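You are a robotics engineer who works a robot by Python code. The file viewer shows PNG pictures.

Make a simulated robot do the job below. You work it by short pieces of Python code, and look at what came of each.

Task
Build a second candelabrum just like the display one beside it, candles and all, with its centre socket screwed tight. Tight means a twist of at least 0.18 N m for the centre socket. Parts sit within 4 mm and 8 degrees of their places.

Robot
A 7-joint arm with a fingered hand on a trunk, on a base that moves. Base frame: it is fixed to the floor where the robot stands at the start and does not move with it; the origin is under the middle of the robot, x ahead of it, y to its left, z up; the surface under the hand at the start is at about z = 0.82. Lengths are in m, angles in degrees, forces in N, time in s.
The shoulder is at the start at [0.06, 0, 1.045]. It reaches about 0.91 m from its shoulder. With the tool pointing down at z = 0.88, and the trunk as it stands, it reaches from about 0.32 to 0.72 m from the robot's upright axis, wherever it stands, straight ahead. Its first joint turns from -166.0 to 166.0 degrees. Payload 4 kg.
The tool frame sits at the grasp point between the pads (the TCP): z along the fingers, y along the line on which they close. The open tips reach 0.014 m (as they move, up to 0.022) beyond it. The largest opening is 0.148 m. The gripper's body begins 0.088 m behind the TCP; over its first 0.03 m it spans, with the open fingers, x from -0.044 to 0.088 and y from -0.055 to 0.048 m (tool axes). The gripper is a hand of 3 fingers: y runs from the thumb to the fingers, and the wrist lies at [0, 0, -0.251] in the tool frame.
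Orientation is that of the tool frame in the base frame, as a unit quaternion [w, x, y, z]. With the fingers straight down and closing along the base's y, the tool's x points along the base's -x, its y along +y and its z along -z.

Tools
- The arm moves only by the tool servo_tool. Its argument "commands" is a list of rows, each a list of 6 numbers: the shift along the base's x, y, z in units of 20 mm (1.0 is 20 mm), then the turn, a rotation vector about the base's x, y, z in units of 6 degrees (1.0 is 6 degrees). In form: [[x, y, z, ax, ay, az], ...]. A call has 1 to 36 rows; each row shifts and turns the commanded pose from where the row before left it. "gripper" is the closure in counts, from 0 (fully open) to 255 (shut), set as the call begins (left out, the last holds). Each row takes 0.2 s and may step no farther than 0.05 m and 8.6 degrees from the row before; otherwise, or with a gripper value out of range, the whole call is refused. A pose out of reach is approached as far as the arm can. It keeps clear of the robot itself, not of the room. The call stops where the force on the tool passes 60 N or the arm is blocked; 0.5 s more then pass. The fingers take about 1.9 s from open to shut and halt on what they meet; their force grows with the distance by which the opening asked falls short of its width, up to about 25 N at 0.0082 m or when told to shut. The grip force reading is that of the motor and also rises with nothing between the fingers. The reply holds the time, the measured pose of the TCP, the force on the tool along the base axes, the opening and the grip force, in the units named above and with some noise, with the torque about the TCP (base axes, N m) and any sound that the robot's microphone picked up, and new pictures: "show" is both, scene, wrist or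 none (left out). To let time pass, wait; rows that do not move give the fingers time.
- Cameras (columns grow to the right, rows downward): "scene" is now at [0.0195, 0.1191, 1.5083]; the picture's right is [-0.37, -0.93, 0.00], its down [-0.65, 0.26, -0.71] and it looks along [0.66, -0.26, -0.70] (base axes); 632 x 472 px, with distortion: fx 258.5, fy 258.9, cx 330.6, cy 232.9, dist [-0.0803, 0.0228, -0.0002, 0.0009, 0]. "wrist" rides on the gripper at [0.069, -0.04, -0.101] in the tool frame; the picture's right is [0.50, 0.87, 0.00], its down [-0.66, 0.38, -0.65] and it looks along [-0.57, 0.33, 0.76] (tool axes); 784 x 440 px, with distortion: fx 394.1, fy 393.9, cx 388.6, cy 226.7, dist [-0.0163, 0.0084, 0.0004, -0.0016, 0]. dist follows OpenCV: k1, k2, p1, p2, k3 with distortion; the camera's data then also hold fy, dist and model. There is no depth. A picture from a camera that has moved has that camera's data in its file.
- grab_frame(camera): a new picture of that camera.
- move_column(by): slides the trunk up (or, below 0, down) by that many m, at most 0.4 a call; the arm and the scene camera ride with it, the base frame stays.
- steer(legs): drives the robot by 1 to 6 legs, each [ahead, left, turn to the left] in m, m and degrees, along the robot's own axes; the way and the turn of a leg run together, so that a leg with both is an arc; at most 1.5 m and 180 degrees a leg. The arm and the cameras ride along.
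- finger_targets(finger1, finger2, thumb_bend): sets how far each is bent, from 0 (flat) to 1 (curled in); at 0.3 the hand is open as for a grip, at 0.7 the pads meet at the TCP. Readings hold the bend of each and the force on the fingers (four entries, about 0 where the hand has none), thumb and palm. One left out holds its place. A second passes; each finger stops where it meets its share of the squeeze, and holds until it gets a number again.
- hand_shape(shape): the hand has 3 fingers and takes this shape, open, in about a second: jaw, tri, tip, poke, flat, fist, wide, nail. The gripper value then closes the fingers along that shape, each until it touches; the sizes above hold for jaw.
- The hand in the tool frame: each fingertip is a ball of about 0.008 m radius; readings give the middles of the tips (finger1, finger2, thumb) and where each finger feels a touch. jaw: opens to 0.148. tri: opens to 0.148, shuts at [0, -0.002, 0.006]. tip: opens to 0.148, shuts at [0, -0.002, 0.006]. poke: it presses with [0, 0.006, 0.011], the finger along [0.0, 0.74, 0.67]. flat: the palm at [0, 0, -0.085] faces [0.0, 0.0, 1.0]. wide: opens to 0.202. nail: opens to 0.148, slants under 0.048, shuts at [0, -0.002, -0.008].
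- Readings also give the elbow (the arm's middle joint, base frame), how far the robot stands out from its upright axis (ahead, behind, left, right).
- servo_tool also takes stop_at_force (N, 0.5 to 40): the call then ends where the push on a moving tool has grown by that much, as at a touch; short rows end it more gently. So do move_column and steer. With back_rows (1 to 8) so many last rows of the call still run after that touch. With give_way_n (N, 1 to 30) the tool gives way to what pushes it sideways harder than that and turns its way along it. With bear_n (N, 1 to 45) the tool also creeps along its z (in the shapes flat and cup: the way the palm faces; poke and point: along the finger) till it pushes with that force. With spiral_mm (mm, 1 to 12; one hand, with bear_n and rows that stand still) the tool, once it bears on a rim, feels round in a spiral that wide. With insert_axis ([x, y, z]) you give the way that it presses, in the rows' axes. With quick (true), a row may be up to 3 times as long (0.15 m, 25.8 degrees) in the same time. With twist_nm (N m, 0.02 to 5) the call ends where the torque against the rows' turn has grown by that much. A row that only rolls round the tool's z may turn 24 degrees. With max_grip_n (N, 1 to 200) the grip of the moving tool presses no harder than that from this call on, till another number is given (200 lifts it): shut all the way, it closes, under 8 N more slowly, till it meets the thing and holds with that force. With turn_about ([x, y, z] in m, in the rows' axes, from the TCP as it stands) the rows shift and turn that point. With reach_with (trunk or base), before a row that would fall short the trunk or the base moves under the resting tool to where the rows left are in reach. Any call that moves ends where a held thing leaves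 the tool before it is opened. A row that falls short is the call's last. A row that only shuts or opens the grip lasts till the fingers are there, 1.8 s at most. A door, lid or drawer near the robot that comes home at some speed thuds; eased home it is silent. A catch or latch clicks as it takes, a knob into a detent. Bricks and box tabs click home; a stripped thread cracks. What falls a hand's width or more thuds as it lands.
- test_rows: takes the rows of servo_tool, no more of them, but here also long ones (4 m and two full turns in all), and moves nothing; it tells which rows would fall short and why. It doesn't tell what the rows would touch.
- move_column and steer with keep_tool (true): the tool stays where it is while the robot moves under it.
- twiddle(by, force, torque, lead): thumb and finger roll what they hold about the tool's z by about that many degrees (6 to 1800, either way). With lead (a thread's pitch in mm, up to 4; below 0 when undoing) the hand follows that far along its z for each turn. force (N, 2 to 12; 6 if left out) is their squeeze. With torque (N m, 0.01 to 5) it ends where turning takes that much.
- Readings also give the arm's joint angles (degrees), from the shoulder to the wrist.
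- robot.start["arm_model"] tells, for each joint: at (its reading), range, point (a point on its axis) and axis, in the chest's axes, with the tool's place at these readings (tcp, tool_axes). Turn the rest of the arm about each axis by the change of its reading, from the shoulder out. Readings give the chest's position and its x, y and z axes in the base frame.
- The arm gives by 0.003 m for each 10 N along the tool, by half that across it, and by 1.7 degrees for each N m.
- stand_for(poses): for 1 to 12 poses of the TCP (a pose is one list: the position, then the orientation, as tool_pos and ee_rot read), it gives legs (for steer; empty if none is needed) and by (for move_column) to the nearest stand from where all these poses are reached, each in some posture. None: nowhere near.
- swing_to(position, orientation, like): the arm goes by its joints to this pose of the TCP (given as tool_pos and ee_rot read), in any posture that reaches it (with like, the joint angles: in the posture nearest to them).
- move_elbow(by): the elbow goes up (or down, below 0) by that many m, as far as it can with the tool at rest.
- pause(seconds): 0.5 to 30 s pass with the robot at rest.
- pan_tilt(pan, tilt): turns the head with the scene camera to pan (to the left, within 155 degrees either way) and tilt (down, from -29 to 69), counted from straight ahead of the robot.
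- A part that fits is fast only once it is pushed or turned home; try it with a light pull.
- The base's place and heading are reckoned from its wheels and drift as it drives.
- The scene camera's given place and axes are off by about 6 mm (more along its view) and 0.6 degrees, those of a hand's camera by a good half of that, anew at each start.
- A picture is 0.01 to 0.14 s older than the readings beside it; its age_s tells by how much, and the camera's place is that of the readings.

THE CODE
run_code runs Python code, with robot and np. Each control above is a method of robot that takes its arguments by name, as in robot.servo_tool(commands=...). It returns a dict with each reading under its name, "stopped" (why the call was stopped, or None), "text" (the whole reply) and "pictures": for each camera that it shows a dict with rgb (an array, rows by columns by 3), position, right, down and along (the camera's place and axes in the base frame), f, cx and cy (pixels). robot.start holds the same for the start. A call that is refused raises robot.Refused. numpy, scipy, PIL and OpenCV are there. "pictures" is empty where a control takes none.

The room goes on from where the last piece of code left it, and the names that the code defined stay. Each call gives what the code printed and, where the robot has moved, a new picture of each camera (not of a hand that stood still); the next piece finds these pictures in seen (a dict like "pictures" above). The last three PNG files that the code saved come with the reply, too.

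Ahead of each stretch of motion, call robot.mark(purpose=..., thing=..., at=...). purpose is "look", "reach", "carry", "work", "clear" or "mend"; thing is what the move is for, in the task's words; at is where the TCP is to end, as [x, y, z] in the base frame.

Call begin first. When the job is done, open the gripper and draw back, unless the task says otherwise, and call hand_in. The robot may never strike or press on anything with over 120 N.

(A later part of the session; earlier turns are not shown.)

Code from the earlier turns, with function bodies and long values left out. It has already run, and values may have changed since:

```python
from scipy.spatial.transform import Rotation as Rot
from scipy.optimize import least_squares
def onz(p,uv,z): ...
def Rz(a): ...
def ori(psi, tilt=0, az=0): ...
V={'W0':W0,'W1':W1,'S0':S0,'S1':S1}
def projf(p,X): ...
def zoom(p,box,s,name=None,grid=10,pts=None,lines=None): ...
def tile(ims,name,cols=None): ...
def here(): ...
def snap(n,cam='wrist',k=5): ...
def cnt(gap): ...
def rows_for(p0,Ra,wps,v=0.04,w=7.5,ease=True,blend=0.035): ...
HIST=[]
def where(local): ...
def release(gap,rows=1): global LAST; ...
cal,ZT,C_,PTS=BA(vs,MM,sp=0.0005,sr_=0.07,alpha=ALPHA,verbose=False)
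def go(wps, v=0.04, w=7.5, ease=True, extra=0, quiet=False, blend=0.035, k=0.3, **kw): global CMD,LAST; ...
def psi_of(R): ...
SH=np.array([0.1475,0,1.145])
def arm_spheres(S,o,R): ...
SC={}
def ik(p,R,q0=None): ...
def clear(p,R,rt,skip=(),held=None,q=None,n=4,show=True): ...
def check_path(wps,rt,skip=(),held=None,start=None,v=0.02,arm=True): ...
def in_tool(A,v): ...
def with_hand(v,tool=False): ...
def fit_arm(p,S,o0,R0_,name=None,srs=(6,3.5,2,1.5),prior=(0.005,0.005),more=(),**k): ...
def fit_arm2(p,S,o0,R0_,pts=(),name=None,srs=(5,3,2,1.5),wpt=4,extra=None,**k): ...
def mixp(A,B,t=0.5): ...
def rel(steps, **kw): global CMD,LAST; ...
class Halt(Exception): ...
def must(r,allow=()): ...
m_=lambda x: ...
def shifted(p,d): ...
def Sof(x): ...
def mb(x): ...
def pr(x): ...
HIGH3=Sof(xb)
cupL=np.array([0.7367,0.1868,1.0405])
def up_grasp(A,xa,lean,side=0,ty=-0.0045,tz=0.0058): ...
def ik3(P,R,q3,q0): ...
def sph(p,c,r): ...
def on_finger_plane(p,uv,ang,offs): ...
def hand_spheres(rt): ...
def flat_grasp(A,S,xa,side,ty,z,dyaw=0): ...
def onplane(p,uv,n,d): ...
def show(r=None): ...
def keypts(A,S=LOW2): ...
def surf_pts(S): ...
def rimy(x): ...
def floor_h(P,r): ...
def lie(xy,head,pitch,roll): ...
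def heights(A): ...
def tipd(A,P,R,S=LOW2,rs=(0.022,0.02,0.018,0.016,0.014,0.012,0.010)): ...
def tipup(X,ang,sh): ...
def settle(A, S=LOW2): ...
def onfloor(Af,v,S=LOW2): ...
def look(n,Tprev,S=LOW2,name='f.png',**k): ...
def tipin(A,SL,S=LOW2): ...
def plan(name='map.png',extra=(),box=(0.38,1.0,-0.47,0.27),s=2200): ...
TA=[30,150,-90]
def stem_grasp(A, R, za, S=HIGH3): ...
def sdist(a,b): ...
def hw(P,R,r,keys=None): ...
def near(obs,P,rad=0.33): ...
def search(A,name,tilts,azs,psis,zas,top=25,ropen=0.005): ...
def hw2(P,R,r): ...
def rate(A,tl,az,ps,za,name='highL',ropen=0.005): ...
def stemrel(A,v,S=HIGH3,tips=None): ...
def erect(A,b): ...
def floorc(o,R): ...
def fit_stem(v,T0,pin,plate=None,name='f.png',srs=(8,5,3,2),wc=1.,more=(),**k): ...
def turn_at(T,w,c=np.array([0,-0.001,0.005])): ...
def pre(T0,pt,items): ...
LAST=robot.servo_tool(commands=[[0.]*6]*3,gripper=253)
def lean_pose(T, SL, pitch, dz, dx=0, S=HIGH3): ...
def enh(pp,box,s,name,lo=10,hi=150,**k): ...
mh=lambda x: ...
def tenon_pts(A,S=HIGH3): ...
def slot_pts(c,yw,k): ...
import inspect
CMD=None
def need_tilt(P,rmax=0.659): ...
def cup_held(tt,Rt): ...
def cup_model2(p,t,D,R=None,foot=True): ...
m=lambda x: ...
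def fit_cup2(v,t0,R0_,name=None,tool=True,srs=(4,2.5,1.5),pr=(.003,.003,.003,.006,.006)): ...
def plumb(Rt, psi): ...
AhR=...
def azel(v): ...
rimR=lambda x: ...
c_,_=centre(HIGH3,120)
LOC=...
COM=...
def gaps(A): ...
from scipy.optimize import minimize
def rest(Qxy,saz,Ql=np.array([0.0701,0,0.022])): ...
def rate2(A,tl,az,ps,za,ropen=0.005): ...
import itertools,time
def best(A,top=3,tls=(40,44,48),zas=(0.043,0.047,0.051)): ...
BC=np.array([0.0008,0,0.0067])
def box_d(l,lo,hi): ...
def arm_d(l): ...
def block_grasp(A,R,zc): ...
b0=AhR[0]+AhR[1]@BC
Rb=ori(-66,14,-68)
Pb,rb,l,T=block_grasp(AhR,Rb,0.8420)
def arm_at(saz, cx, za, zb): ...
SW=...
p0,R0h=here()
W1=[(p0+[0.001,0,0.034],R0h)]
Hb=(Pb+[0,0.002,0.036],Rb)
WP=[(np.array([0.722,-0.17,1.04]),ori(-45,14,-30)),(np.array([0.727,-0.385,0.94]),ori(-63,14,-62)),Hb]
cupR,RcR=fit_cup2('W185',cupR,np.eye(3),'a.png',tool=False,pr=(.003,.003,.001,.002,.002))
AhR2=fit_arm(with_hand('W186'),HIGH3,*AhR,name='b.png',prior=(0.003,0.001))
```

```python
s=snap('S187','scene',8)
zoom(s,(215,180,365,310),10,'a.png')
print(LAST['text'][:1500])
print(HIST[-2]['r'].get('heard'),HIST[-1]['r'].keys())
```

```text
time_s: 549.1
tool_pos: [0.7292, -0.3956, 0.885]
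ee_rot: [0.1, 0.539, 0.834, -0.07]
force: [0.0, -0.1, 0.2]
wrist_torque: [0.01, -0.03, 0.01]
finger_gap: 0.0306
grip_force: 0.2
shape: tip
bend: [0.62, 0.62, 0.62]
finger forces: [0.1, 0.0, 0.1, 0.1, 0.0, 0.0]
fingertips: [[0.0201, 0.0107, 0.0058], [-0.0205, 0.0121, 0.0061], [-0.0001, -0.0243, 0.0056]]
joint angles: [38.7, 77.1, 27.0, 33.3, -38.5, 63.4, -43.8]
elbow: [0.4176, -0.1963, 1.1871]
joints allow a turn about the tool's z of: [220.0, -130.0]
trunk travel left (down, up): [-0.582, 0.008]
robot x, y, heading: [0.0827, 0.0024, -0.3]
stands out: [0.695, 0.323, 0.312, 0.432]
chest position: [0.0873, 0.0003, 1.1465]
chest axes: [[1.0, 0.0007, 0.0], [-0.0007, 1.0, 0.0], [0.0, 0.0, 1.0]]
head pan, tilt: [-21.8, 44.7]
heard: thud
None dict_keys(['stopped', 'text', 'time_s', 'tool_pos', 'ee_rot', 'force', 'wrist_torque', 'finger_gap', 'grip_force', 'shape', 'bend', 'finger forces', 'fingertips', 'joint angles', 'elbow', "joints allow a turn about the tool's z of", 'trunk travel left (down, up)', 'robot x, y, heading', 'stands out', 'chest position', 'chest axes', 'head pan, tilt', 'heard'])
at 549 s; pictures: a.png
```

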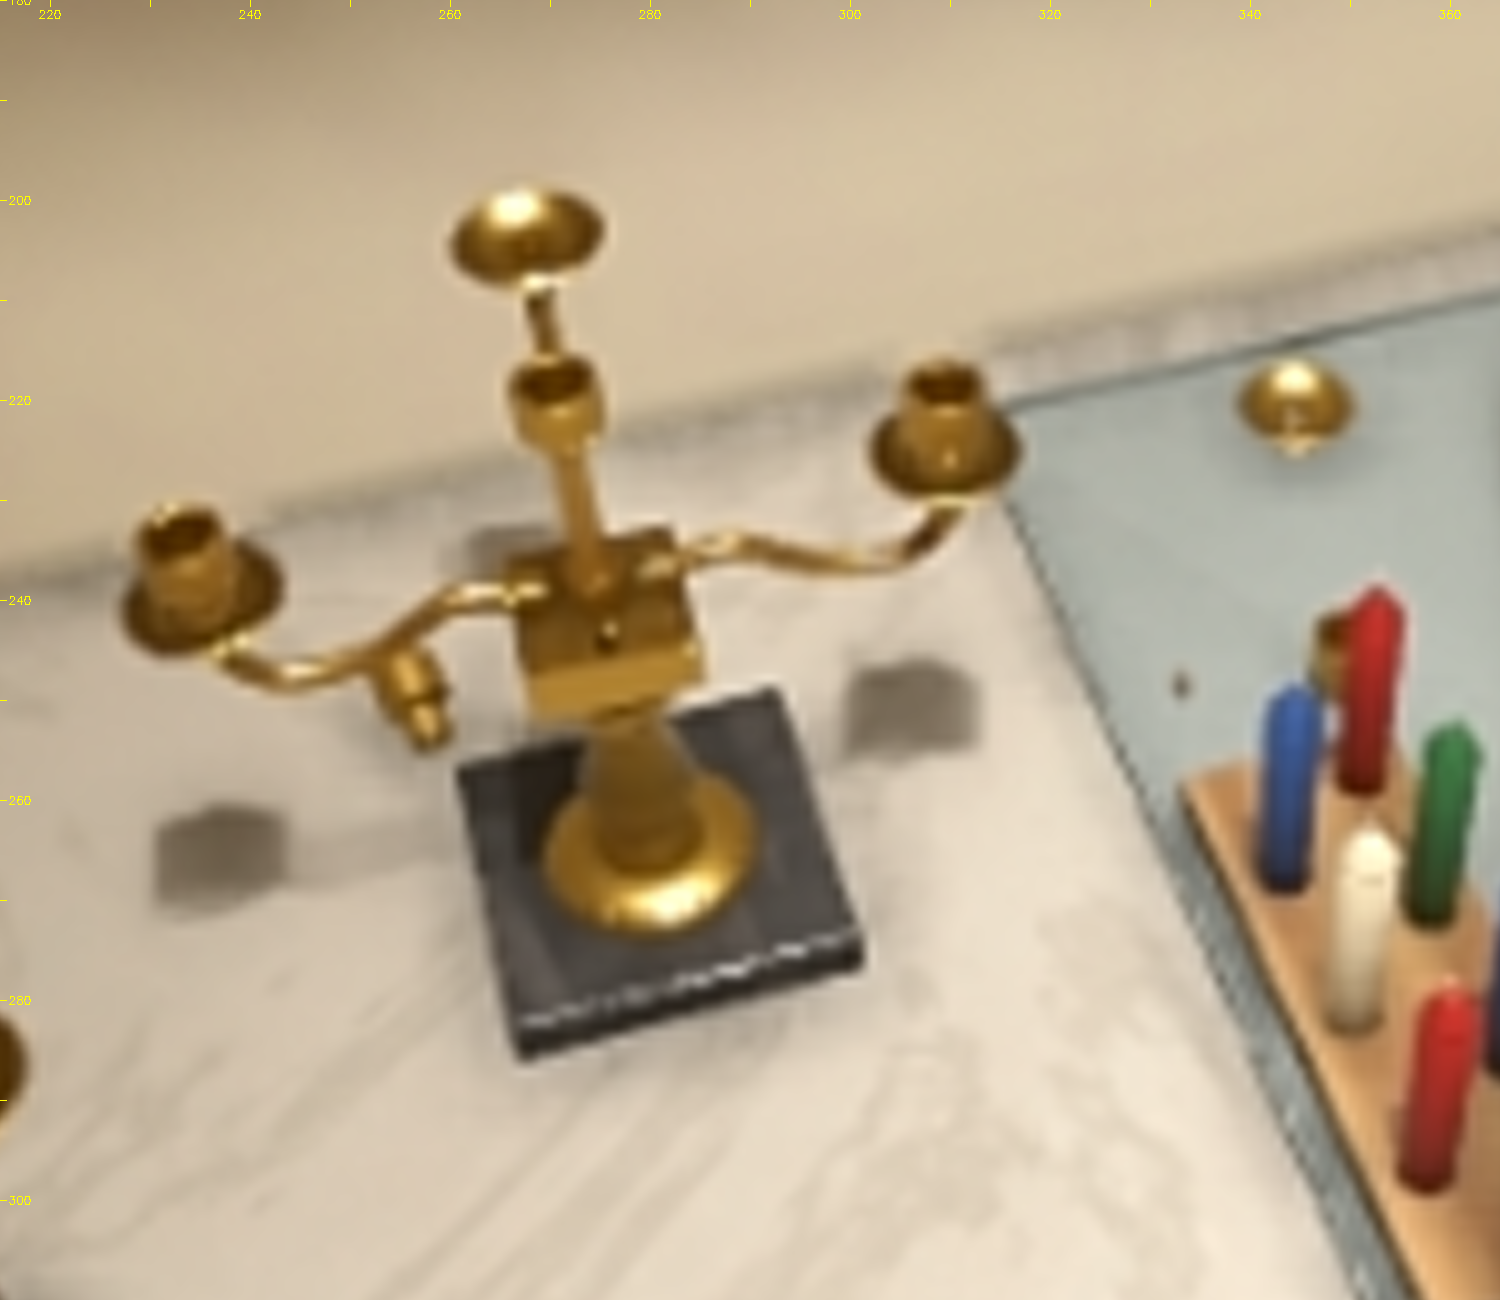

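```python
s0=seen['scene']
time.sleep(1.0)
s1=snap('S188','scene',8)
tile([zoom(p_,(235,225,285,275),12) for p_ in (s0,s,s1)],'a.png')
print(onz(s1,(256,250),0.833), robot.grab_frame(camera='scene')['time_s'] if 'time_s' in robot.grab_frame(camera='scene') else '')
print([k for k in V if k[0]=='S'])
for n in ('hubtop','baseFL','baseFR'): print(n,PTS[n],projf(s1,PTS[n]))
print(projf(s1,np.array([cupL,cupR,[0.7235,0.0656,1.0748]])))
```

```text
[0.8561 0.1433 0.833 ] 
['S0', 'S1', 'S2', 'S4', 'S9', 'S14', 'S74', 'S93', 'S94', 'S187', 'S188']
hubtop [0.7235 0.0656 0.9764] [[277.2624 242.8008]]
baseFL [0.7906 0.1258 0.8408] [[263.1092 259.2746]]
baseFR [ 0.7835 -0.0011  0.8407] [[295.2002 251.4234]]
[[235.5342 236.3544]
 [311.6872 221.6527]
 [272.6597 221.0572]]
at 549 s; pictures: a.png
```

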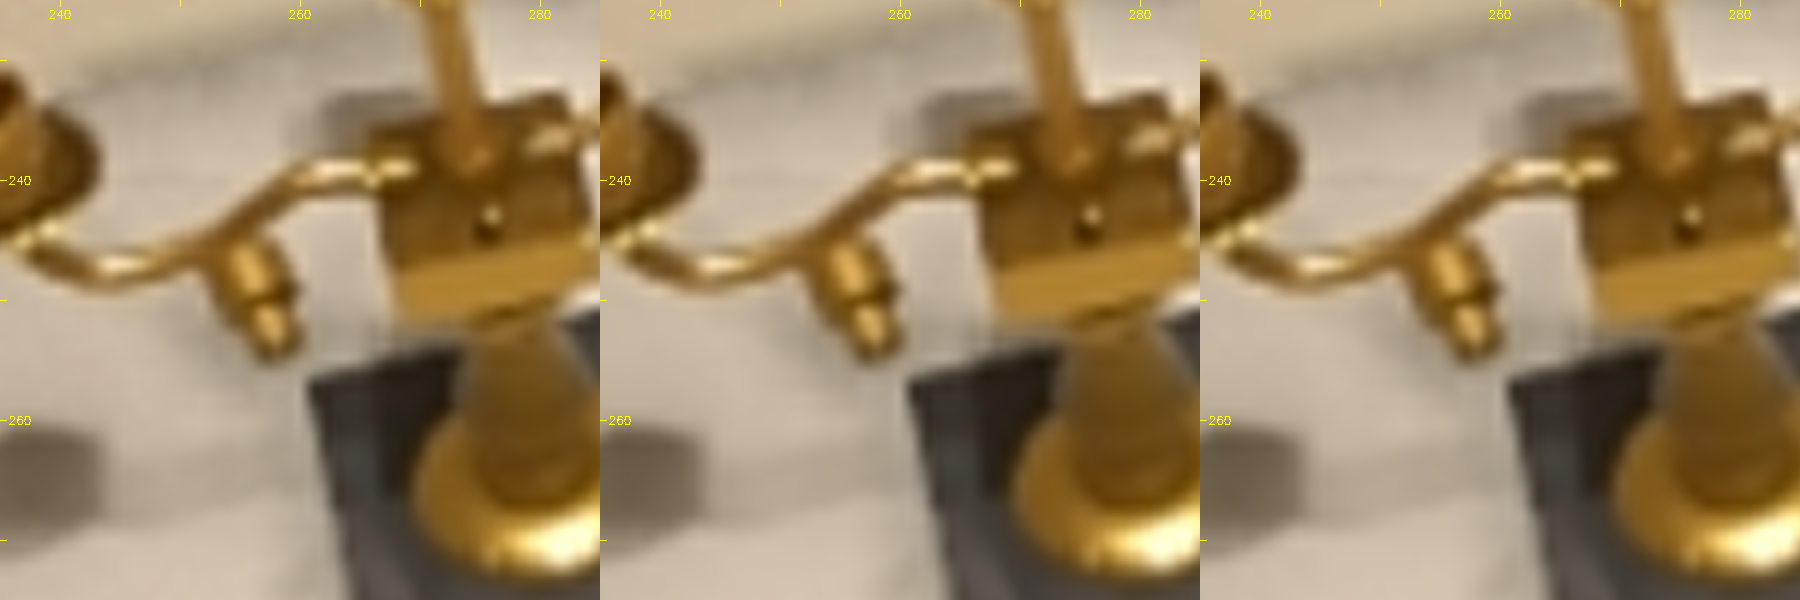

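```python
SC.pop('cupF',None); SC['cupX']=np.array([[0.845,0.141,0.835,0.016],[0.825,0.139,0.833,0.011]])
def safe(wps,rt,need=0.006,skip=(),held=None,start=None,allow=(),v=0.008,rmax=0.665):
    p,R=start or CMD or here();rows=rows_for(p,R,wps,v,3,False,blend=safe.blend);worst={};q=np.array(LAST['joint angles'],float);mx=0;qs=[]
    for i,r in enumerate(rows):
        p=p+np.array(r[:3])*0.02;R=Rot.from_rotvec(np.radians(np.array(r[3:])*6)).as_matrix()@R
        if i%5==0 or i==len(rows)-1: q,e=ik(p,R,q);qs.append(q)
        mx=max(mx,np.linalg.norm(p-0.251*R[:,2]-SH))
        for d,a_,b in clear(p,R,rt,skip,held,q,show=False)[:14]:
            if d<worst.get((a_,b),(9,))[0]: worst[(a_,b)]=(d,i)
    w=sorted(worst.items(),key=lambda t:t[1])
    print('   safe: n',len(rows),'reach %.3f'%mx,' '.join('%s/%s %.1f@%d'%(*k,d*1e3,i) for k,(d,i) in w[:6]),'q6 %d q7 %d..%d'%(max(abs(q[5]) for q in qs),min(q[6] for q in qs),max(q[6] for q in qs)))
    bad=[(k,d) for k,(d,i) in w if d<need and k[1] not in allow]
    if bad or mx>rmax: raise Halt('too close: %s reach %.3f'%(bad[:3],mx))
safe.blend=0.035
Ah=mixp(AhR,AhR2,0.7); SC['highR']=arm_spheres(HIGH3,*Ah)
Pb,rb,l,T=block_grasp(Ah,Rb,(Ah[0]+Ah[1]@BC)[2]+0.0006)
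print(Pb,'r %.1f'%(rb*1e3),(l*1e3).round(1).tolist(),'rim lat',((T[:,1]-rimR(T[:,0]))*1e3).round(1),'z',T[:,2].round(4))
WP=[(Pb+[0,0.0005,0.014],Rb),(Pb+[0,0,0.004],Rb)]
safe(WP+[(Pb,Rb)],0.0233,need=0.002)
must(go(WP,v=0.012,blend=0.004))
snap('W189'); A189=fit_arm(with_hand('W189'),HIGH3,*Ah,name='b.png',prior=(0.002,0.0005))
print(A189[0]+A189[1]@BC)
```

```text
[ 0.729  -0.3983  0.8468] r 16.4 [[13.2, 1.2, -4.7], [8.5, 1.8, 23.4], [-13.3, -1.1, 5.3]] rim lat [14.8 -9.9 -8.7] z [0.8378 0.8446 0.8414]
   safe: n 5 reach 0.657 f1tip/floor 2.7@4 f1tip/highR 3.0@4 thtip/rim 3.5@4 f1/highR 4.1@4 thtip/highR 4.6@4 f2tip/highR 4.6@4 q6 60 q7 -51..-50
t 550.3 stop None F [-0.9, 0.5, 0.0] T [-0.02, 0.01, 0.01] gap 0.0306 grip 0.1 ff [0.0, 0.1, 0.0, 0.0] q [38, 81, 26, 29, -38, 61, -44] ch 1.1464
   at [ 0.7283 -0.3986  0.8496] err mm [-0.7 -0.3 -1.2] deg [-0.   -0.03  0.26]
  arm fit: shift mm [-1.33  1.01 -0.3 ] turn [ 0.24 -0.04 -0.05] med px 0.17 sd [0.11 0.09 0.16] [0.14 0.08 0.03]
[ 0.7258 -0.3988  0.8403]
at 550 s; pictures: scene, wrist, b.png
```

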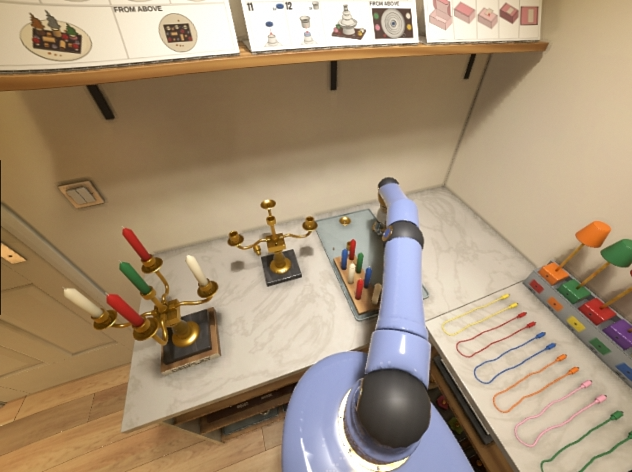

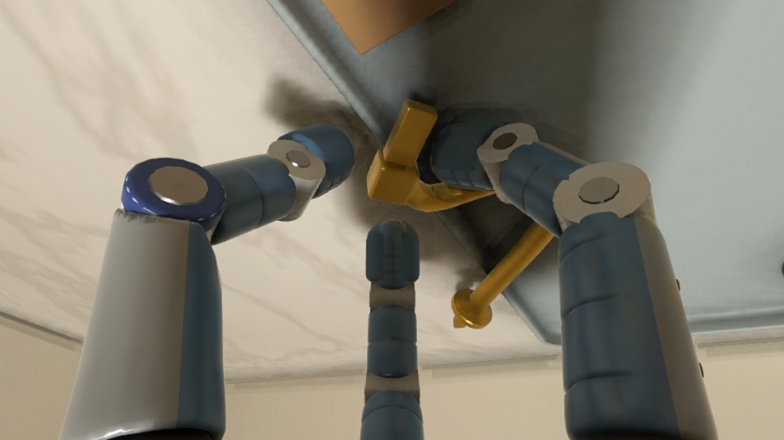

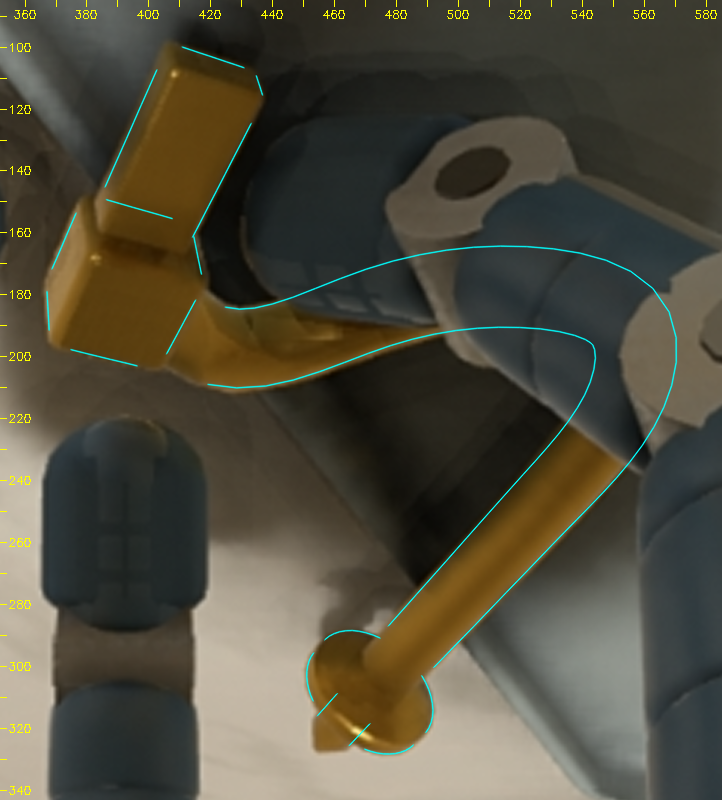

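```python
SC['highR']=arm_spheres(HIGH3,*A189)
Pb,rb,l,T=block_grasp(A189,Rb,(A189[0]+A189[1]@BC)[2]+0.0006);print(Pb,rb)
r=go([(Pb,Rb)],v=0.003,ease=False,stop_at_force=1.5)
r=rel([([0,0,0],5)],gripper=cnt(0.006),max_grip_n=7); show()
snap('W190'); A190=fit_arm(with_hand('W190'),HIGH3,*A189,name='b.png',prior=(0.002,0.001))
v=V['W190'];print((((v['tcp']+np.array(v['tips'])@v['R'].T)-A190[0])@A190[1]*1e3).round(1))
```

```text
[ 0.7277 -0.3974  0.8465] 0.016437453314509798
t 551.2 stop None F [0.6, 0.6, 0.1] T [-0.02, 0.0, -0.02] gap 0.0306 grip 0.0 ff [0.1, 0.0, 0.1, 0.0] q [38, 81, 26, 31, -38, 60, -43] ch 1.1464
   at [ 0.7277 -0.3976  0.8463] err mm [-0.  -0.3 -0.2] deg [-0.19 -0.14  0.3 ]
t 552.8 stop None F [0.6, -0.1, -0.2] T [-0.01, 0.03, 0.0] gap 0.0169 grip 6.4 ff [6.9, 4.0, 5.2, 0.0] q [38, 81, 26, 31, -38, 60, -43] ch 1.1464
   >> mean force: [-0.14, -0.03, -0.14]
   >> touch: [[0.0084, 0.0048, 0.0047], [-0.0066, 0.0058, 0.0045], [0.0014, -0.0087, 0.005]]
   at [ 0.7278 -0.3974  0.8459] moved mm [ 0.1  0.2 -0.4] asked [0. 0. 0.]
t 552.8 None z 0.8454 F [0.6, -0.1, -0.2] gap 0.0169 grip 6.4 [6.9, 4.0, 0.0, 0.1, 5.2, 0.0] 
    tips [[13.3, 6.9, 4.5], [-12.5, 5.3, 3.9], [-0.3, -13.5, 4.6]] 
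    touch [[8.4, 4.8, 4.7], [-6.6, 5.8, 4.5], [1.4, -8.7, 5.0]]
  arm fit: shift mm [ 0.87 -0.05  2.33] turn [0.61 2.12 4.04] med px 0.12 sd [0.14 0.11 0.18] [0.2  0.08 0.03]
[[ 11.8  -0.6  -4.1]
 [  4.1   0.9  20.5]
 [-11.2  -2.5   4.4]]
at 553 s; pictures: scene, wrist, b.png
```

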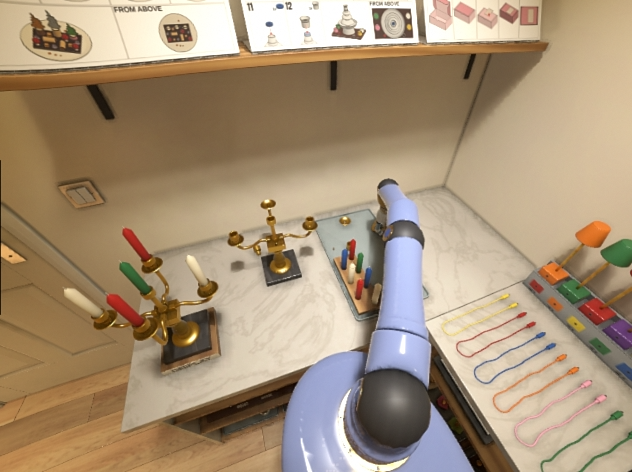

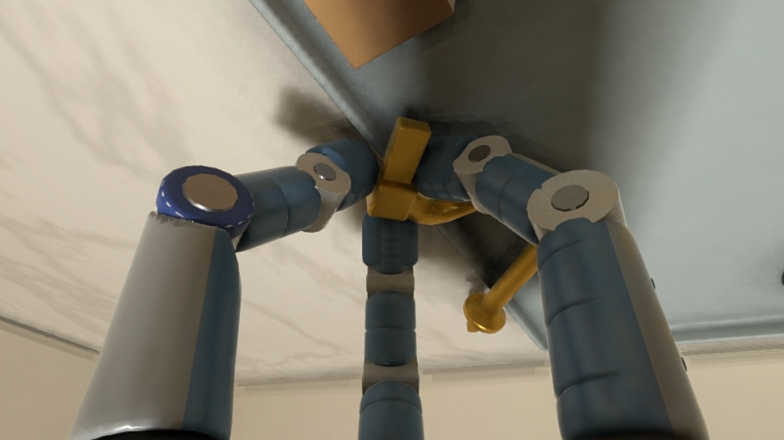

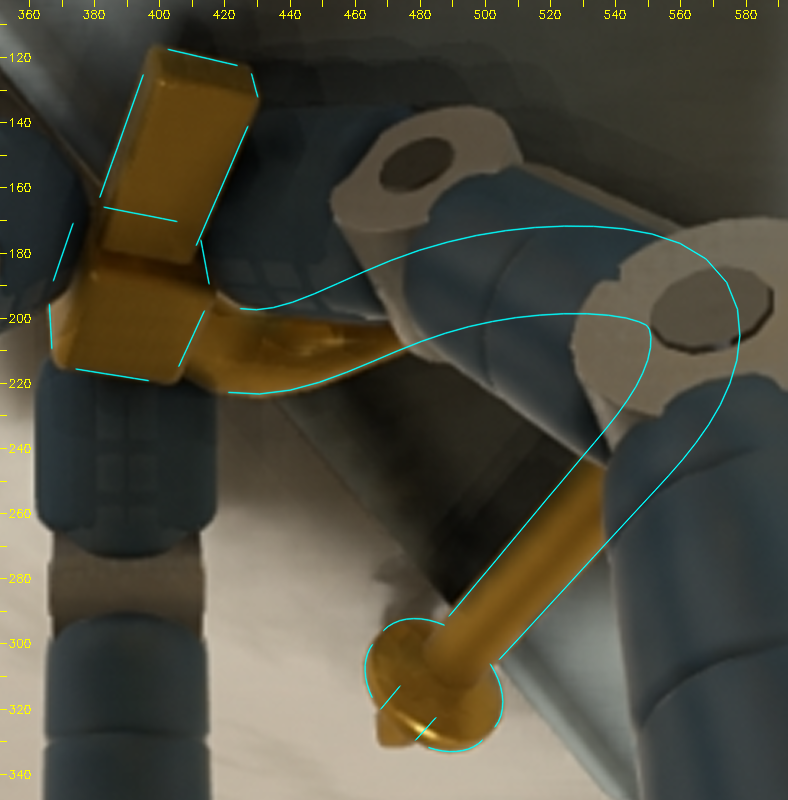

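```python
saz0=np.degrees(np.arctan2(A190[1][1,2],A190[1][0,2]));print(saz0,A190[0]+A190[1]@BC)
cl=np.array([0.0016,-0.0007,0.0069]);ctool=np.array([0,0,0.0043])
def hand_for(s,tl,az,A_=None):
    A_=A_ or arm_at(*s);R=ori(-66+s[0]-saz0,tl,az);return A_[0]+A_[1]@cl-R@ctool,R
p0,R0h=here()
S1=[((-62,0.8085,0.053,0.847),13.5,-72),((-76,0.802,0.052,0.847),13,-84),((-92,0.793,0.050,0.846),12,-96),((-110,0.784,0.048,0.842),10,-100)]
WP=[(p0+[0,0,0.0035],R0h)]+[hand_for(*a) for a in S1]
for w_ in WP: print(w_[0],psi_of(w_[1]))
safe.blend=0.004; safe(WP,0.0145,need=0.0005,skip=('highR',),v=0.003); safe.blend=0.035
robot.mark(purpose='work',thing='near high arm',at=[0.766,-0.324,0.843])
r=must(go(WP,v=0.007,w=5,blend=0.004)); show()
snap('W191'); A191=fit_arm(with_hand('W191'),HIGH3,*arm_at(*S1[-1][0]),name='b.png',srs=(12,8,5,3,2),prior=(0.003,0.004))
v=V['W191'];print(azel(A191[1][:,2]),A191[0]+A191[1]@[0.0701,0,0.022],(((v['tcp']+np.array(v['tips'])@v['R'].T)-A191[0])@A191[1]*1e3).round(1))
```

```text
-52.23758269049369 [ 0.7271 -0.3985  0.8425]
[ 0.7278 -0.3974  0.8494] -65.7
[ 0.7264 -0.3918  0.8504] -75.9
[ 0.7251 -0.3729  0.8504] -89.9
[ 0.7268 -0.3546  0.8494] -106.0
[ 0.734  -0.3382  0.8455] -124.1
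   safe: n 23 reach 0.665 thtip/rim 0.7@2 f2tip/rim 4.1@5 f1tip/floor 4.8@22 f1tip/rim 4.8@0 thtip/floor 5.2@22 th/rim 5.9@2 q6 76 q7 -49..9
Traceback (most recent call last):
  File "code331", line 10, in <module>
    safe.blend=0.004; safe(WP,0.0145,need=0.0005,skip=('highR',),v=0.003); safe.blend=0.035
                      ~~~~^^^^^^^^^^^^^^^^^^^^^^^^^^^^^^^^^^^^^^^^^^^^^^^
  File "code329", line 14, in safe
    if bad or mx>rmax: raise Halt('too close: %s reach %.3f'%(bad[:3],mx))
                       ^^^^^^^^^^^^^^^^^^^^^^^^^^^^^^^^^^^^^^^^^^^^^^^^^^^
Halt: too close: [] reach 0.665
at 553 s; pictures: none, as the robot has not moved
```

```python
S1=[((-62,0.8085,0.053,0.8475),13.5,-68),((-76,0.802,0.052,0.8475),12.5,-76),((-92,0.793,0.050,0.846),11,-84),((-110,0.784,0.048,0.842),9,-84)]
WP=[(p0+[0,0,0.004],R0h)]+[hand_for(*a) for a in S1]
safe.blend=0.004
try: safe(WP,0.0145,need=0.0005,skip=('highR',),v=0.003,rmax=0.662)
finally: safe.blend=0.035
robot.mark(purpose='work',thing='near high arm',at=[0.766,-0.324,0.843])
r=must(go(WP,v=0.007,w=5,blend=0.004)); show()
snap('W191'); A191=fit_arm(with_hand('W191'),HIGH3,*arm_at(*S1[-1][0]),name='b.png',srs=(12,8,5,3,2),prior=(0.003,0.004))
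v=V['W191'];print(azel(A191[1][:,2]),A191[0]+A191[1]@[0.0701,0,0.022],(((v['tcp']+np.array(v['tips'])@v['R'].T)-A191[0])@A191[1]*1e3).round(1))
```

```text
safe: n 23 reach 0.657 thtip/rim 1.1@3 f2tip/rim 4.6@5 f1tip/rim 4.7@0 thtip/floor 4.8@22 f1tip/floor 5.5@22 th/rim 6.1@3 q6 65 q7 -49..9
t 555.8 stop None F [-0.2, 0.7, -0.4] T [-0.01, 0.02, 0.0] gap 0.0172 grip 6.8 ff [7.6, 2.4, 6.2, 0.1] q [33, 81, 23, 30, -33, 67, 16] ch 1.1484
   >> touch: [[0.0085, 0.0029, 0.0042], [-0.0041, 0.0053, 0.0044], [0.0025, -0.0087, 0.0064]]
   at [ 0.733  -0.3377  0.8446] err mm [-0.8  0.5 -0.9] deg [ 0.04 -0.11 -0.28]
t 555.8 None z 0.8447 F [-0.2, 0.7, -0.4] gap 0.0172 grip 6.8 [7.6, 2.4, 0.0, 0.1, 6.2, 0.1] 
    tips [[13.9, 7.2, 5.0], [-10.4, 6.2, 4.7], [-0.3, -13.5, 4.6]] 
    touch [[8.5, 2.9, 4.2], [-4.1, 5.3, 4.4], [2.5, -8.7, 6.4]]
  arm fit: shift mm [-1.23  0.84 -0.4 ] turn [ 6.92 -8.57  5.04] med px 0.17 sd [0.03 0.19 0.21] [0.16 0.22 0.04]
(-105, 4) [ 0.7955 -0.3703  0.8371] [[ 13.   -0.5  -3.4]
 [  3.8   0.6  19.1]
 [-11.2  -2.5   3.1]]
at 556 s; pictures: scene, wrist, b.png
```

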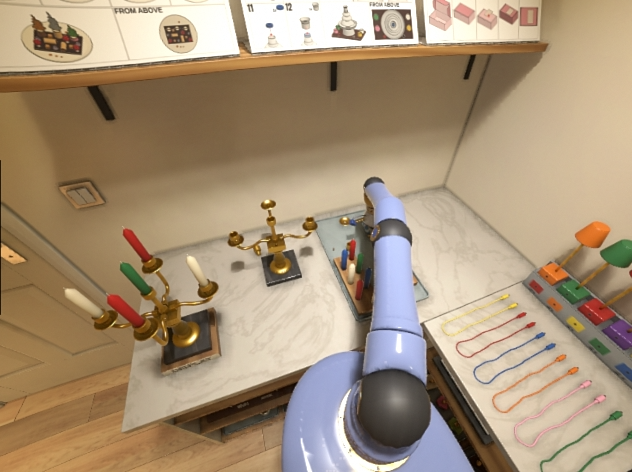

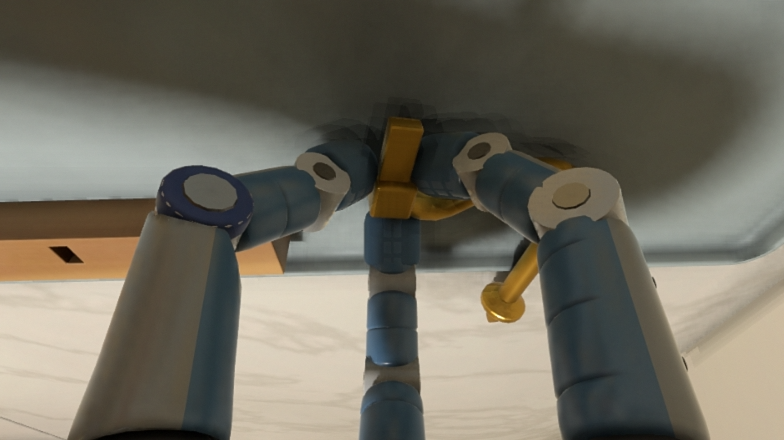

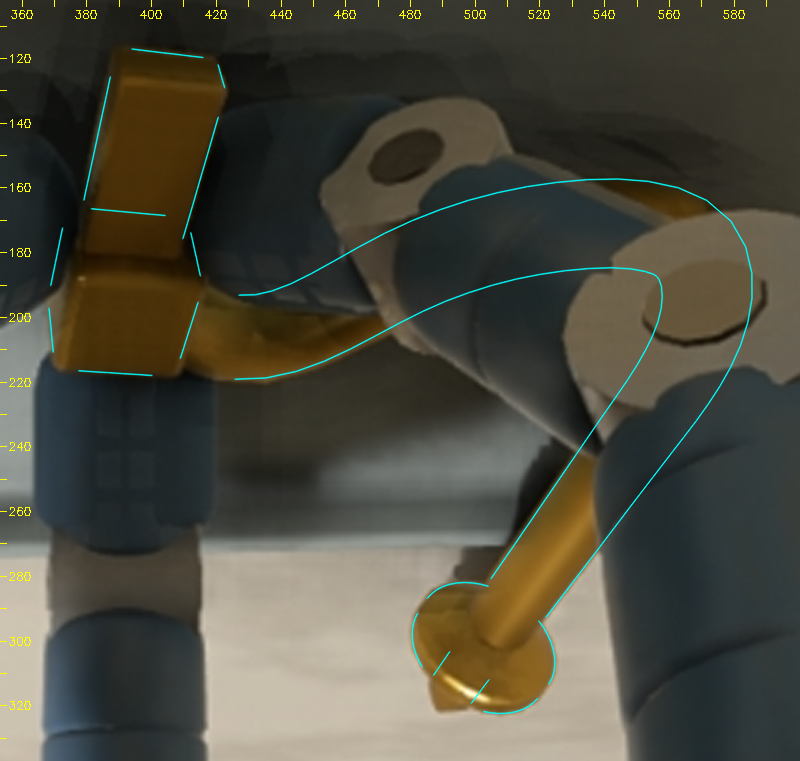

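```python
saz0=-52.2+6
S2=[((-127,0.777,0.046,0.840),9,-66),((-145,0.769,0.043,0.8385),9.5,-50),((-161,0.763,0.0405,0.8378),11,-40)]
WP=[hand_for(*a) for a in S2]
for w_ in WP: print(w_[0],psi_of(w_[1]))
safe.blend=0.004
try: safe(WP,0.0145,need=0.0005,skip=('highR',),v=0.003,rmax=0.663)
finally: safe.blend=0.035
r=must(go(WP,v=0.007,w=5,blend=0.004)); show()
T191=in_tool(A191,'W191')
snap('W192');v=V['W192']; A192=fit_arm(with_hand('W192'),HIGH3,v['tcp']+v['R']@T191[0],v['R']@T191[1],name='b.png',srs=(12,8,5,3,2),prior=(0.003,0.004))
def where(A_):
    g=A_[0]+A_[1]@[0.0701,0,0.047];pl=A_[0]+A_[1]@[0.0701,0,0.072];fl,rm=gaps(A_)
    print('stem',azel(A_[1][:,2]),'Q',A_[0]+A_[1]@[0.0701,0,0.022],'grip z %.4f in %.1f plate in %.1f'%(g[2],(g[1]-rimR(g[0]))*1e3,(pl[1]-rimR(pl[0]))*1e3),'gaps floor %.1f rim %.1f'%(fl.min()*1e3,rm.min()*1e3),LOC[rm.argmin(),:3].round(3))
where(A192);print((((v['tcp']+np.array(v['tips'])@v['R'].T)-A192[0])@A192[1]*1e3).round(1))
```

```text
[ 0.7454 -0.3277  0.8435] -146.9
[ 0.7585 -0.323   0.842 ] -164.5
[ 0.7711 -0.3238  0.8413] 179.7
   safe: n 20 reach 0.658 thtip/floor 0.4@19 f2tip/floor 1.2@19 f1tip/floor 4.8@14 f2/floor 4.9@19 th/floor 5.2@18 f1/floor 9.1@0 q6 65 q7 13..65
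Traceback (most recent call last):
  File "code333", line 7, in <module>
    try: safe(WP,0.0145,need=0.0005,skip=('highR',),v=0.003,rmax=0.663)
         ~~~~^^^^^^^^^^^^^^^^^^^^^^^^^^^^^^^^^^^^^^^^^^^^^^^^^^^^^^^^^^
  File "code329", line 14, in safe
    if bad or mx>rmax: raise Halt('too close: %s reach %.3f'%(bad[:3],mx))
                       ^^^^^^^^^^^^^^^^^^^^^^^^^^^^^^^^^^^^^^^^^^^^^^^^^^^
Halt: too close: [(('thtip', 'floor'), np.float64(0.0004002169516673648))] reach 0.658
at 556 s; pictures: none, as the robot has not moved
```

```python
S2=[((-127,0.777,0.046,0.841),9,-66),((-145,0.769,0.043,0.840),9.5,-50),((-161,0.763,0.0405,0.8393),10.8,-40)]
WP=[hand_for(*a) for a in S2]
safe.blend=0.004
try: safe(WP,0.0145,need=0.0005,skip=('highR',),v=0.003,rmax=0.663)
finally: safe.blend=0.035
r=must(go(WP,v=0.007,w=5,blend=0.004)); show()
T191=in_tool(A191,'W191')
snap('W192');v=V['W192']; A192=fit_arm(with_hand('W192'),HIGH3,v['tcp']+v['R']@T191[0],v['R']@T191[1],name='b.png',srs=(12,8,5,3,2),prior=(0.003,0.004))
def where(A_):
    g=A_[0]+A_[1]@[0.0701,0,0.047];pl=A_[0]+A_[1]@[0.0701,0,0.072];fl,rm=gaps(A_)
    print('stem',azel(A_[1][:,2]),'Q',A_[0]+A_[1]@[0.0701,0,0.022],'grip z %.4f in %.1f plate in %.1f'%(g[2],(g[1]-rimR(g[0]))*1e3,(pl[1]-rimR(pl[0]))*1e3),'gaps floor %.1f rim %.1f'%(fl.min()*1e3,rm.min()*1e3),LOC[rm.argmin(),:3].round(3))
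where(A192);print((((v['tcp']+np.array(v['tips'])@v['R'].T)-A192[0])@A192[1]*1e3).round(1))
```

```text
safe: n 20 reach 0.659 thtip/floor 1.9@19 f2tip/floor 2.7@19 f1tip/floor 5.3@0 f2/floor 6.4@19 th/floor 6.7@18 f1/floor 9.2@0 q6 65 q7 13..65
t 558.8 stop None F [0.4, -0.3, -0.4] T [-0.02, 0.04, -0.03] gap 0.0171 grip 6.5 ff [7.4, 2.4, 5.9, 0.0] q [30, 82, 18, 26, -22, 61, 70] ch 1.1484
   >> touch: [[0.0093, 0.0043, 0.005], [-0.005, 0.0049, 0.0034], [0.0019, -0.0094, 0.0047]]
   at [ 0.7716 -0.3234  0.8441] err mm [0.3 0.4 1.2] deg [-0.08 -0.18  0.05]
t 558.8 None z 0.8441 F [0.4, -0.3, -0.4] gap 0.0171 grip 6.5 [7.4, 2.4, 0.0, 0.0, 5.9, 0.0] 
    tips [[12.6, 7.5, 5.2], [-12.7, 6.1, 5.3], [-0.3, -13.5, 4.6]] 
    touch [[9.3, 4.3, 5.0], [-5.0, 4.9, 3.4], [1.9, -9.4, 4.7]]
  arm fit: shift mm [-0.62 -0.58 -0.63] turn [-2.76  0.54  0.15] med px 0.27 sd [0.1  0.14 0.26] [0.12 0.27 0.05]
stem (-160, -9) Q [ 0.7808 -0.394   0.8433] grip z 0.8394 in -2.9 plate in -12.6 gaps floor 4.4 rim 0.2 [ 0.06  -0.002  0.072]
[[ 12.6  -0.5  -2.8]
 [  2.5  -0.1  20.4]
 [-11.6  -1.6   2. ]]
at 559 s; pictures: scene, wrist, b.png
```

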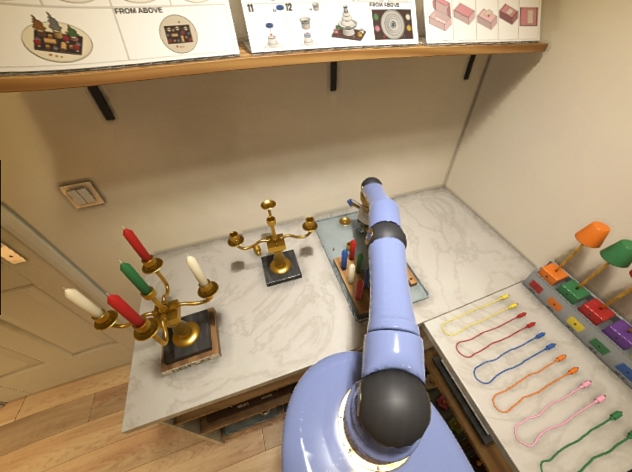

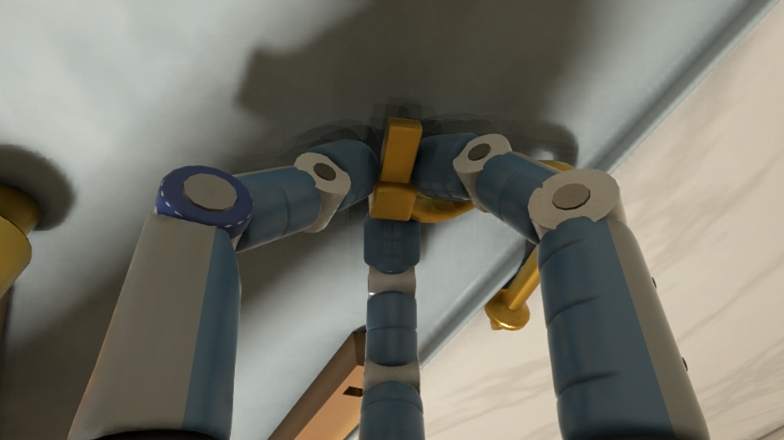

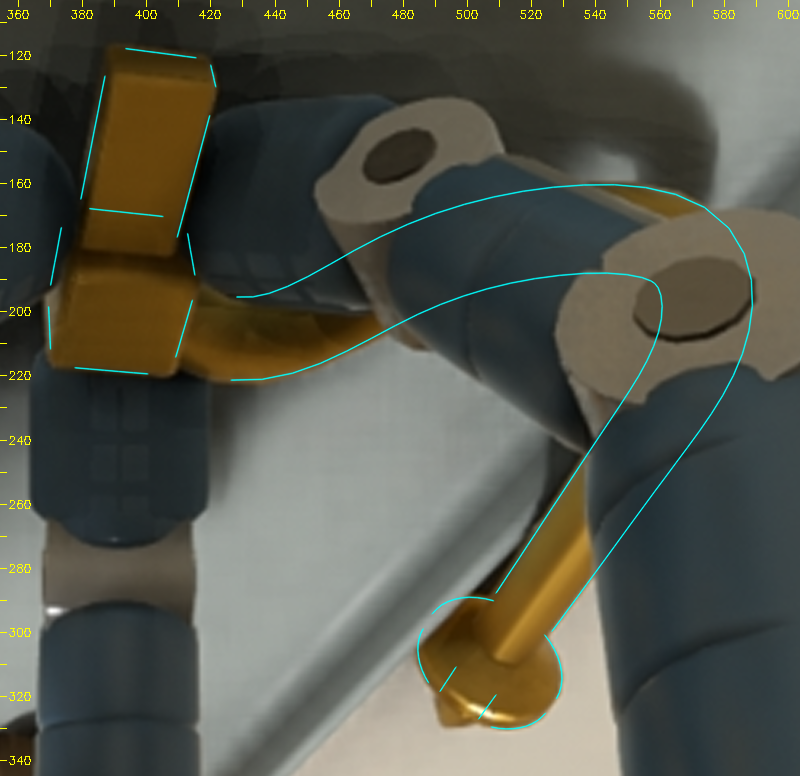

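```python
p0,R0h=here()
W1=[(p0+[-0.002,0.001,0.04],ori(-176,11,-36))]
robot.mark(purpose='clear',thing='near high arm',at=[float(x) for x in W1[0][0]])
release(0.030,3); print(LAST.get('heard'))
snap('W193'); Ar=rest([0.781,-0.3935],-160)
A193=fit_arm(with_hand('W193'),HIGH3,*Ar,name='a.png',srs=(14,9,5,3,2),prior=(0.003,0.003)); where(A193)
SC['highR']=arm_spheres(HIGH3,*A193); safe(W1,0.023,need=-0.001,v=0.003)
```

```text
released: gap 0.0296 F [-0.1, 0.6, -0.4]
None
  arm fit: shift mm [ 0.55 -1.36 -1.87] turn [-3.08 -9.18  0.9 ] med px 0.28 sd [0.1  0.11 0.25] [0.18 0.26 0.05]
stem (-160, 1) Q [ 0.7813 -0.3943  0.8396] grip z 0.8400 in -3.2 plate in -13.0 gaps floor -2.5 rim 0.7 [0.07  0.    0.037]
   safe: n 14 reach 0.659 thtip/floor 4.2@0 f1tip/highR 5.2@0 f2tip/floor 5.4@0 f2tip/highR 6.5@0 f1/highR 8.0@0 thtip/highR 8.6@0 q6 61 q7 60..65
at 560 s; pictures: scene, wrist, a.png
```

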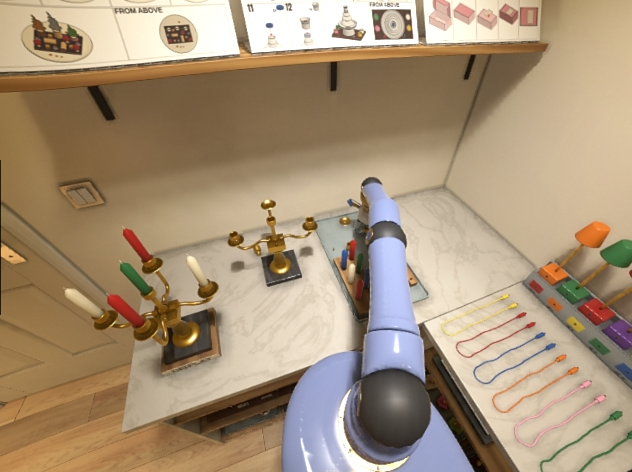

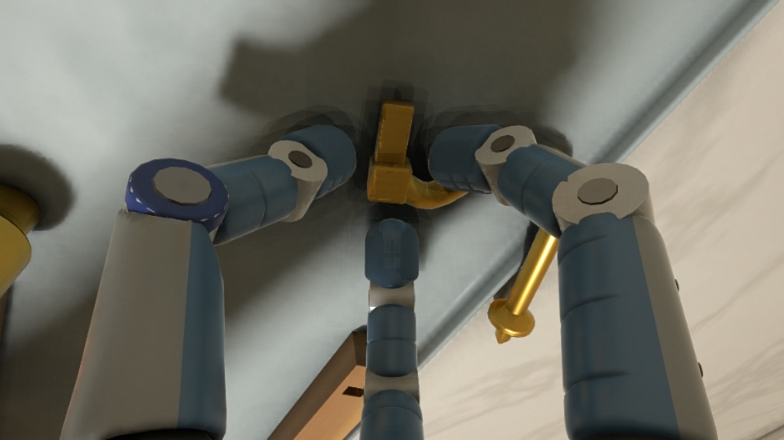

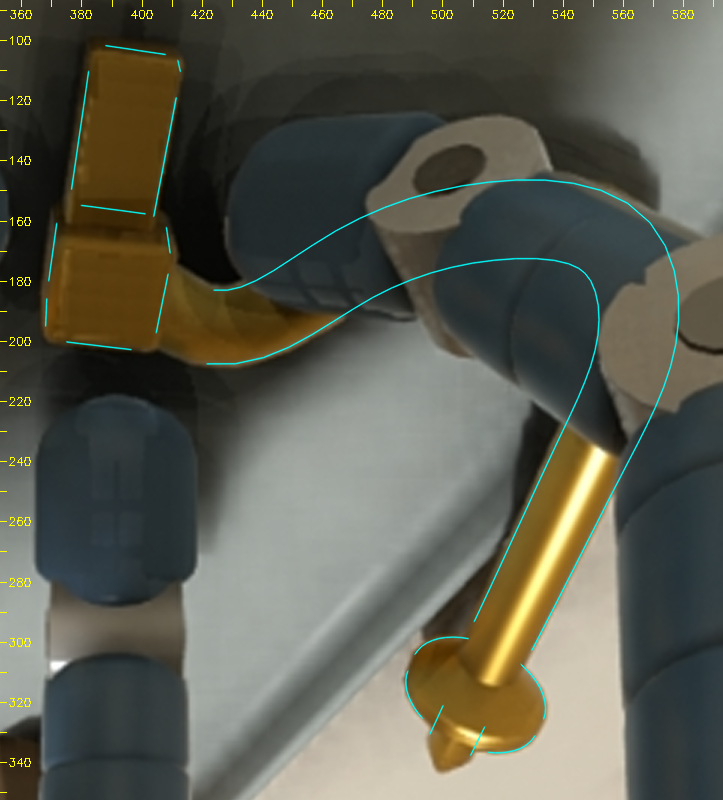

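```python
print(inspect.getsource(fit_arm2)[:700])
def restc(o,R):
    fl,rm=gaps((o,R));return np.array([fl.min()/0.0005,rm.min()/0.0007])
A193=fit_arm2(with_hand('W193'),HIGH3,*A193,name='a.png',srs=(3,2,1.5),extra=restc); where(A193); print(azel(A193[1][:,1]))
SC['highR']=arm_spheres(HIGH3,*A193)
def best2(A,tls,dazs,dpss,zas,top=8,mreq=30):
    saz=azel(A[1][:,2])[0];out=[]
    for tl,daz,dps,za in itertools.product(tls,dazs,dpss,zas):
        az=saz+180+daz;r=rate2(A,tl,az,az-30+dps,za)
        sc=min((r[0]-mreq)/4,(660-r[6])/3,r[7]+1.5,r[8]+1,r[10]+1.5,r[12]-2);out.append((sc,r))
    out.sort(key=lambda t:-t[0]);return out[:top]
for sc,r in best2(A193,(46,50,54),(-20,-10,0,8),(-24,-16,-8,0,8),(0.043,0.047,0.051),12): print('%.1f'%sc,r.round(1))
```

```text
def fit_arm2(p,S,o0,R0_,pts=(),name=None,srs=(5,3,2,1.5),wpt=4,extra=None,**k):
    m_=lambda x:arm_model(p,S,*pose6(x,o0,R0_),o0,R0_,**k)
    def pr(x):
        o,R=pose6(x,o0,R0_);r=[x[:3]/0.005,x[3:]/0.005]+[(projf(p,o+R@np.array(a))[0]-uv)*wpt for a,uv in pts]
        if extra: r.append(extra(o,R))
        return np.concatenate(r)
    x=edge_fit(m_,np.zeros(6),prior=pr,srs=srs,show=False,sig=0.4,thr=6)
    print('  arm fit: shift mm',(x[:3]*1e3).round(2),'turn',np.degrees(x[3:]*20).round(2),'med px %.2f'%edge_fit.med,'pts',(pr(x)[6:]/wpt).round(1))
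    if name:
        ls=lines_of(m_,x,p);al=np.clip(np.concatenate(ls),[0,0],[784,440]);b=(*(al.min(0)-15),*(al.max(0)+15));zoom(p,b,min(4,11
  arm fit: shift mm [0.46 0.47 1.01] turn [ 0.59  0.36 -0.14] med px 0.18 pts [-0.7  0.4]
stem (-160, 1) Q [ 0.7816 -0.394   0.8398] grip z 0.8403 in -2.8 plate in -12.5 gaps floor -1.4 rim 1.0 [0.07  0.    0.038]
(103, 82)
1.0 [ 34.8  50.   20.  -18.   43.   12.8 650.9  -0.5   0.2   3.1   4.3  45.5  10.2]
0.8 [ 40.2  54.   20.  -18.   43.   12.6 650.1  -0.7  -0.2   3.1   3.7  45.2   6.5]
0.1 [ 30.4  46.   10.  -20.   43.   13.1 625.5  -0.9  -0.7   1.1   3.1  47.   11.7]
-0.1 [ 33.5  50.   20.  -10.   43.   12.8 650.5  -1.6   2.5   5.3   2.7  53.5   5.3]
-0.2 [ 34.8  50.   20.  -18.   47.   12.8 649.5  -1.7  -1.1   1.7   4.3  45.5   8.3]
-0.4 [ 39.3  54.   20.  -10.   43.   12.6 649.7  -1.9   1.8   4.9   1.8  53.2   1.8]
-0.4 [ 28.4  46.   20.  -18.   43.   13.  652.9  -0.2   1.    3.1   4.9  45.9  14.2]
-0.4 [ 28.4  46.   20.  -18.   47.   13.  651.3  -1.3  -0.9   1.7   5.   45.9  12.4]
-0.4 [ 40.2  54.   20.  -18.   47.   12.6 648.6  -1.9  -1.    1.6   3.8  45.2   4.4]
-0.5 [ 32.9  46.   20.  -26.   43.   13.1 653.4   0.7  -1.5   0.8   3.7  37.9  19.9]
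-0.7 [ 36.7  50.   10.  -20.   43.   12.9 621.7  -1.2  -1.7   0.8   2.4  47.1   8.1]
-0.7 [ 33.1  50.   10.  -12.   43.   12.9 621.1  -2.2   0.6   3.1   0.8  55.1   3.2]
at 560 s; pictures: a.png
```

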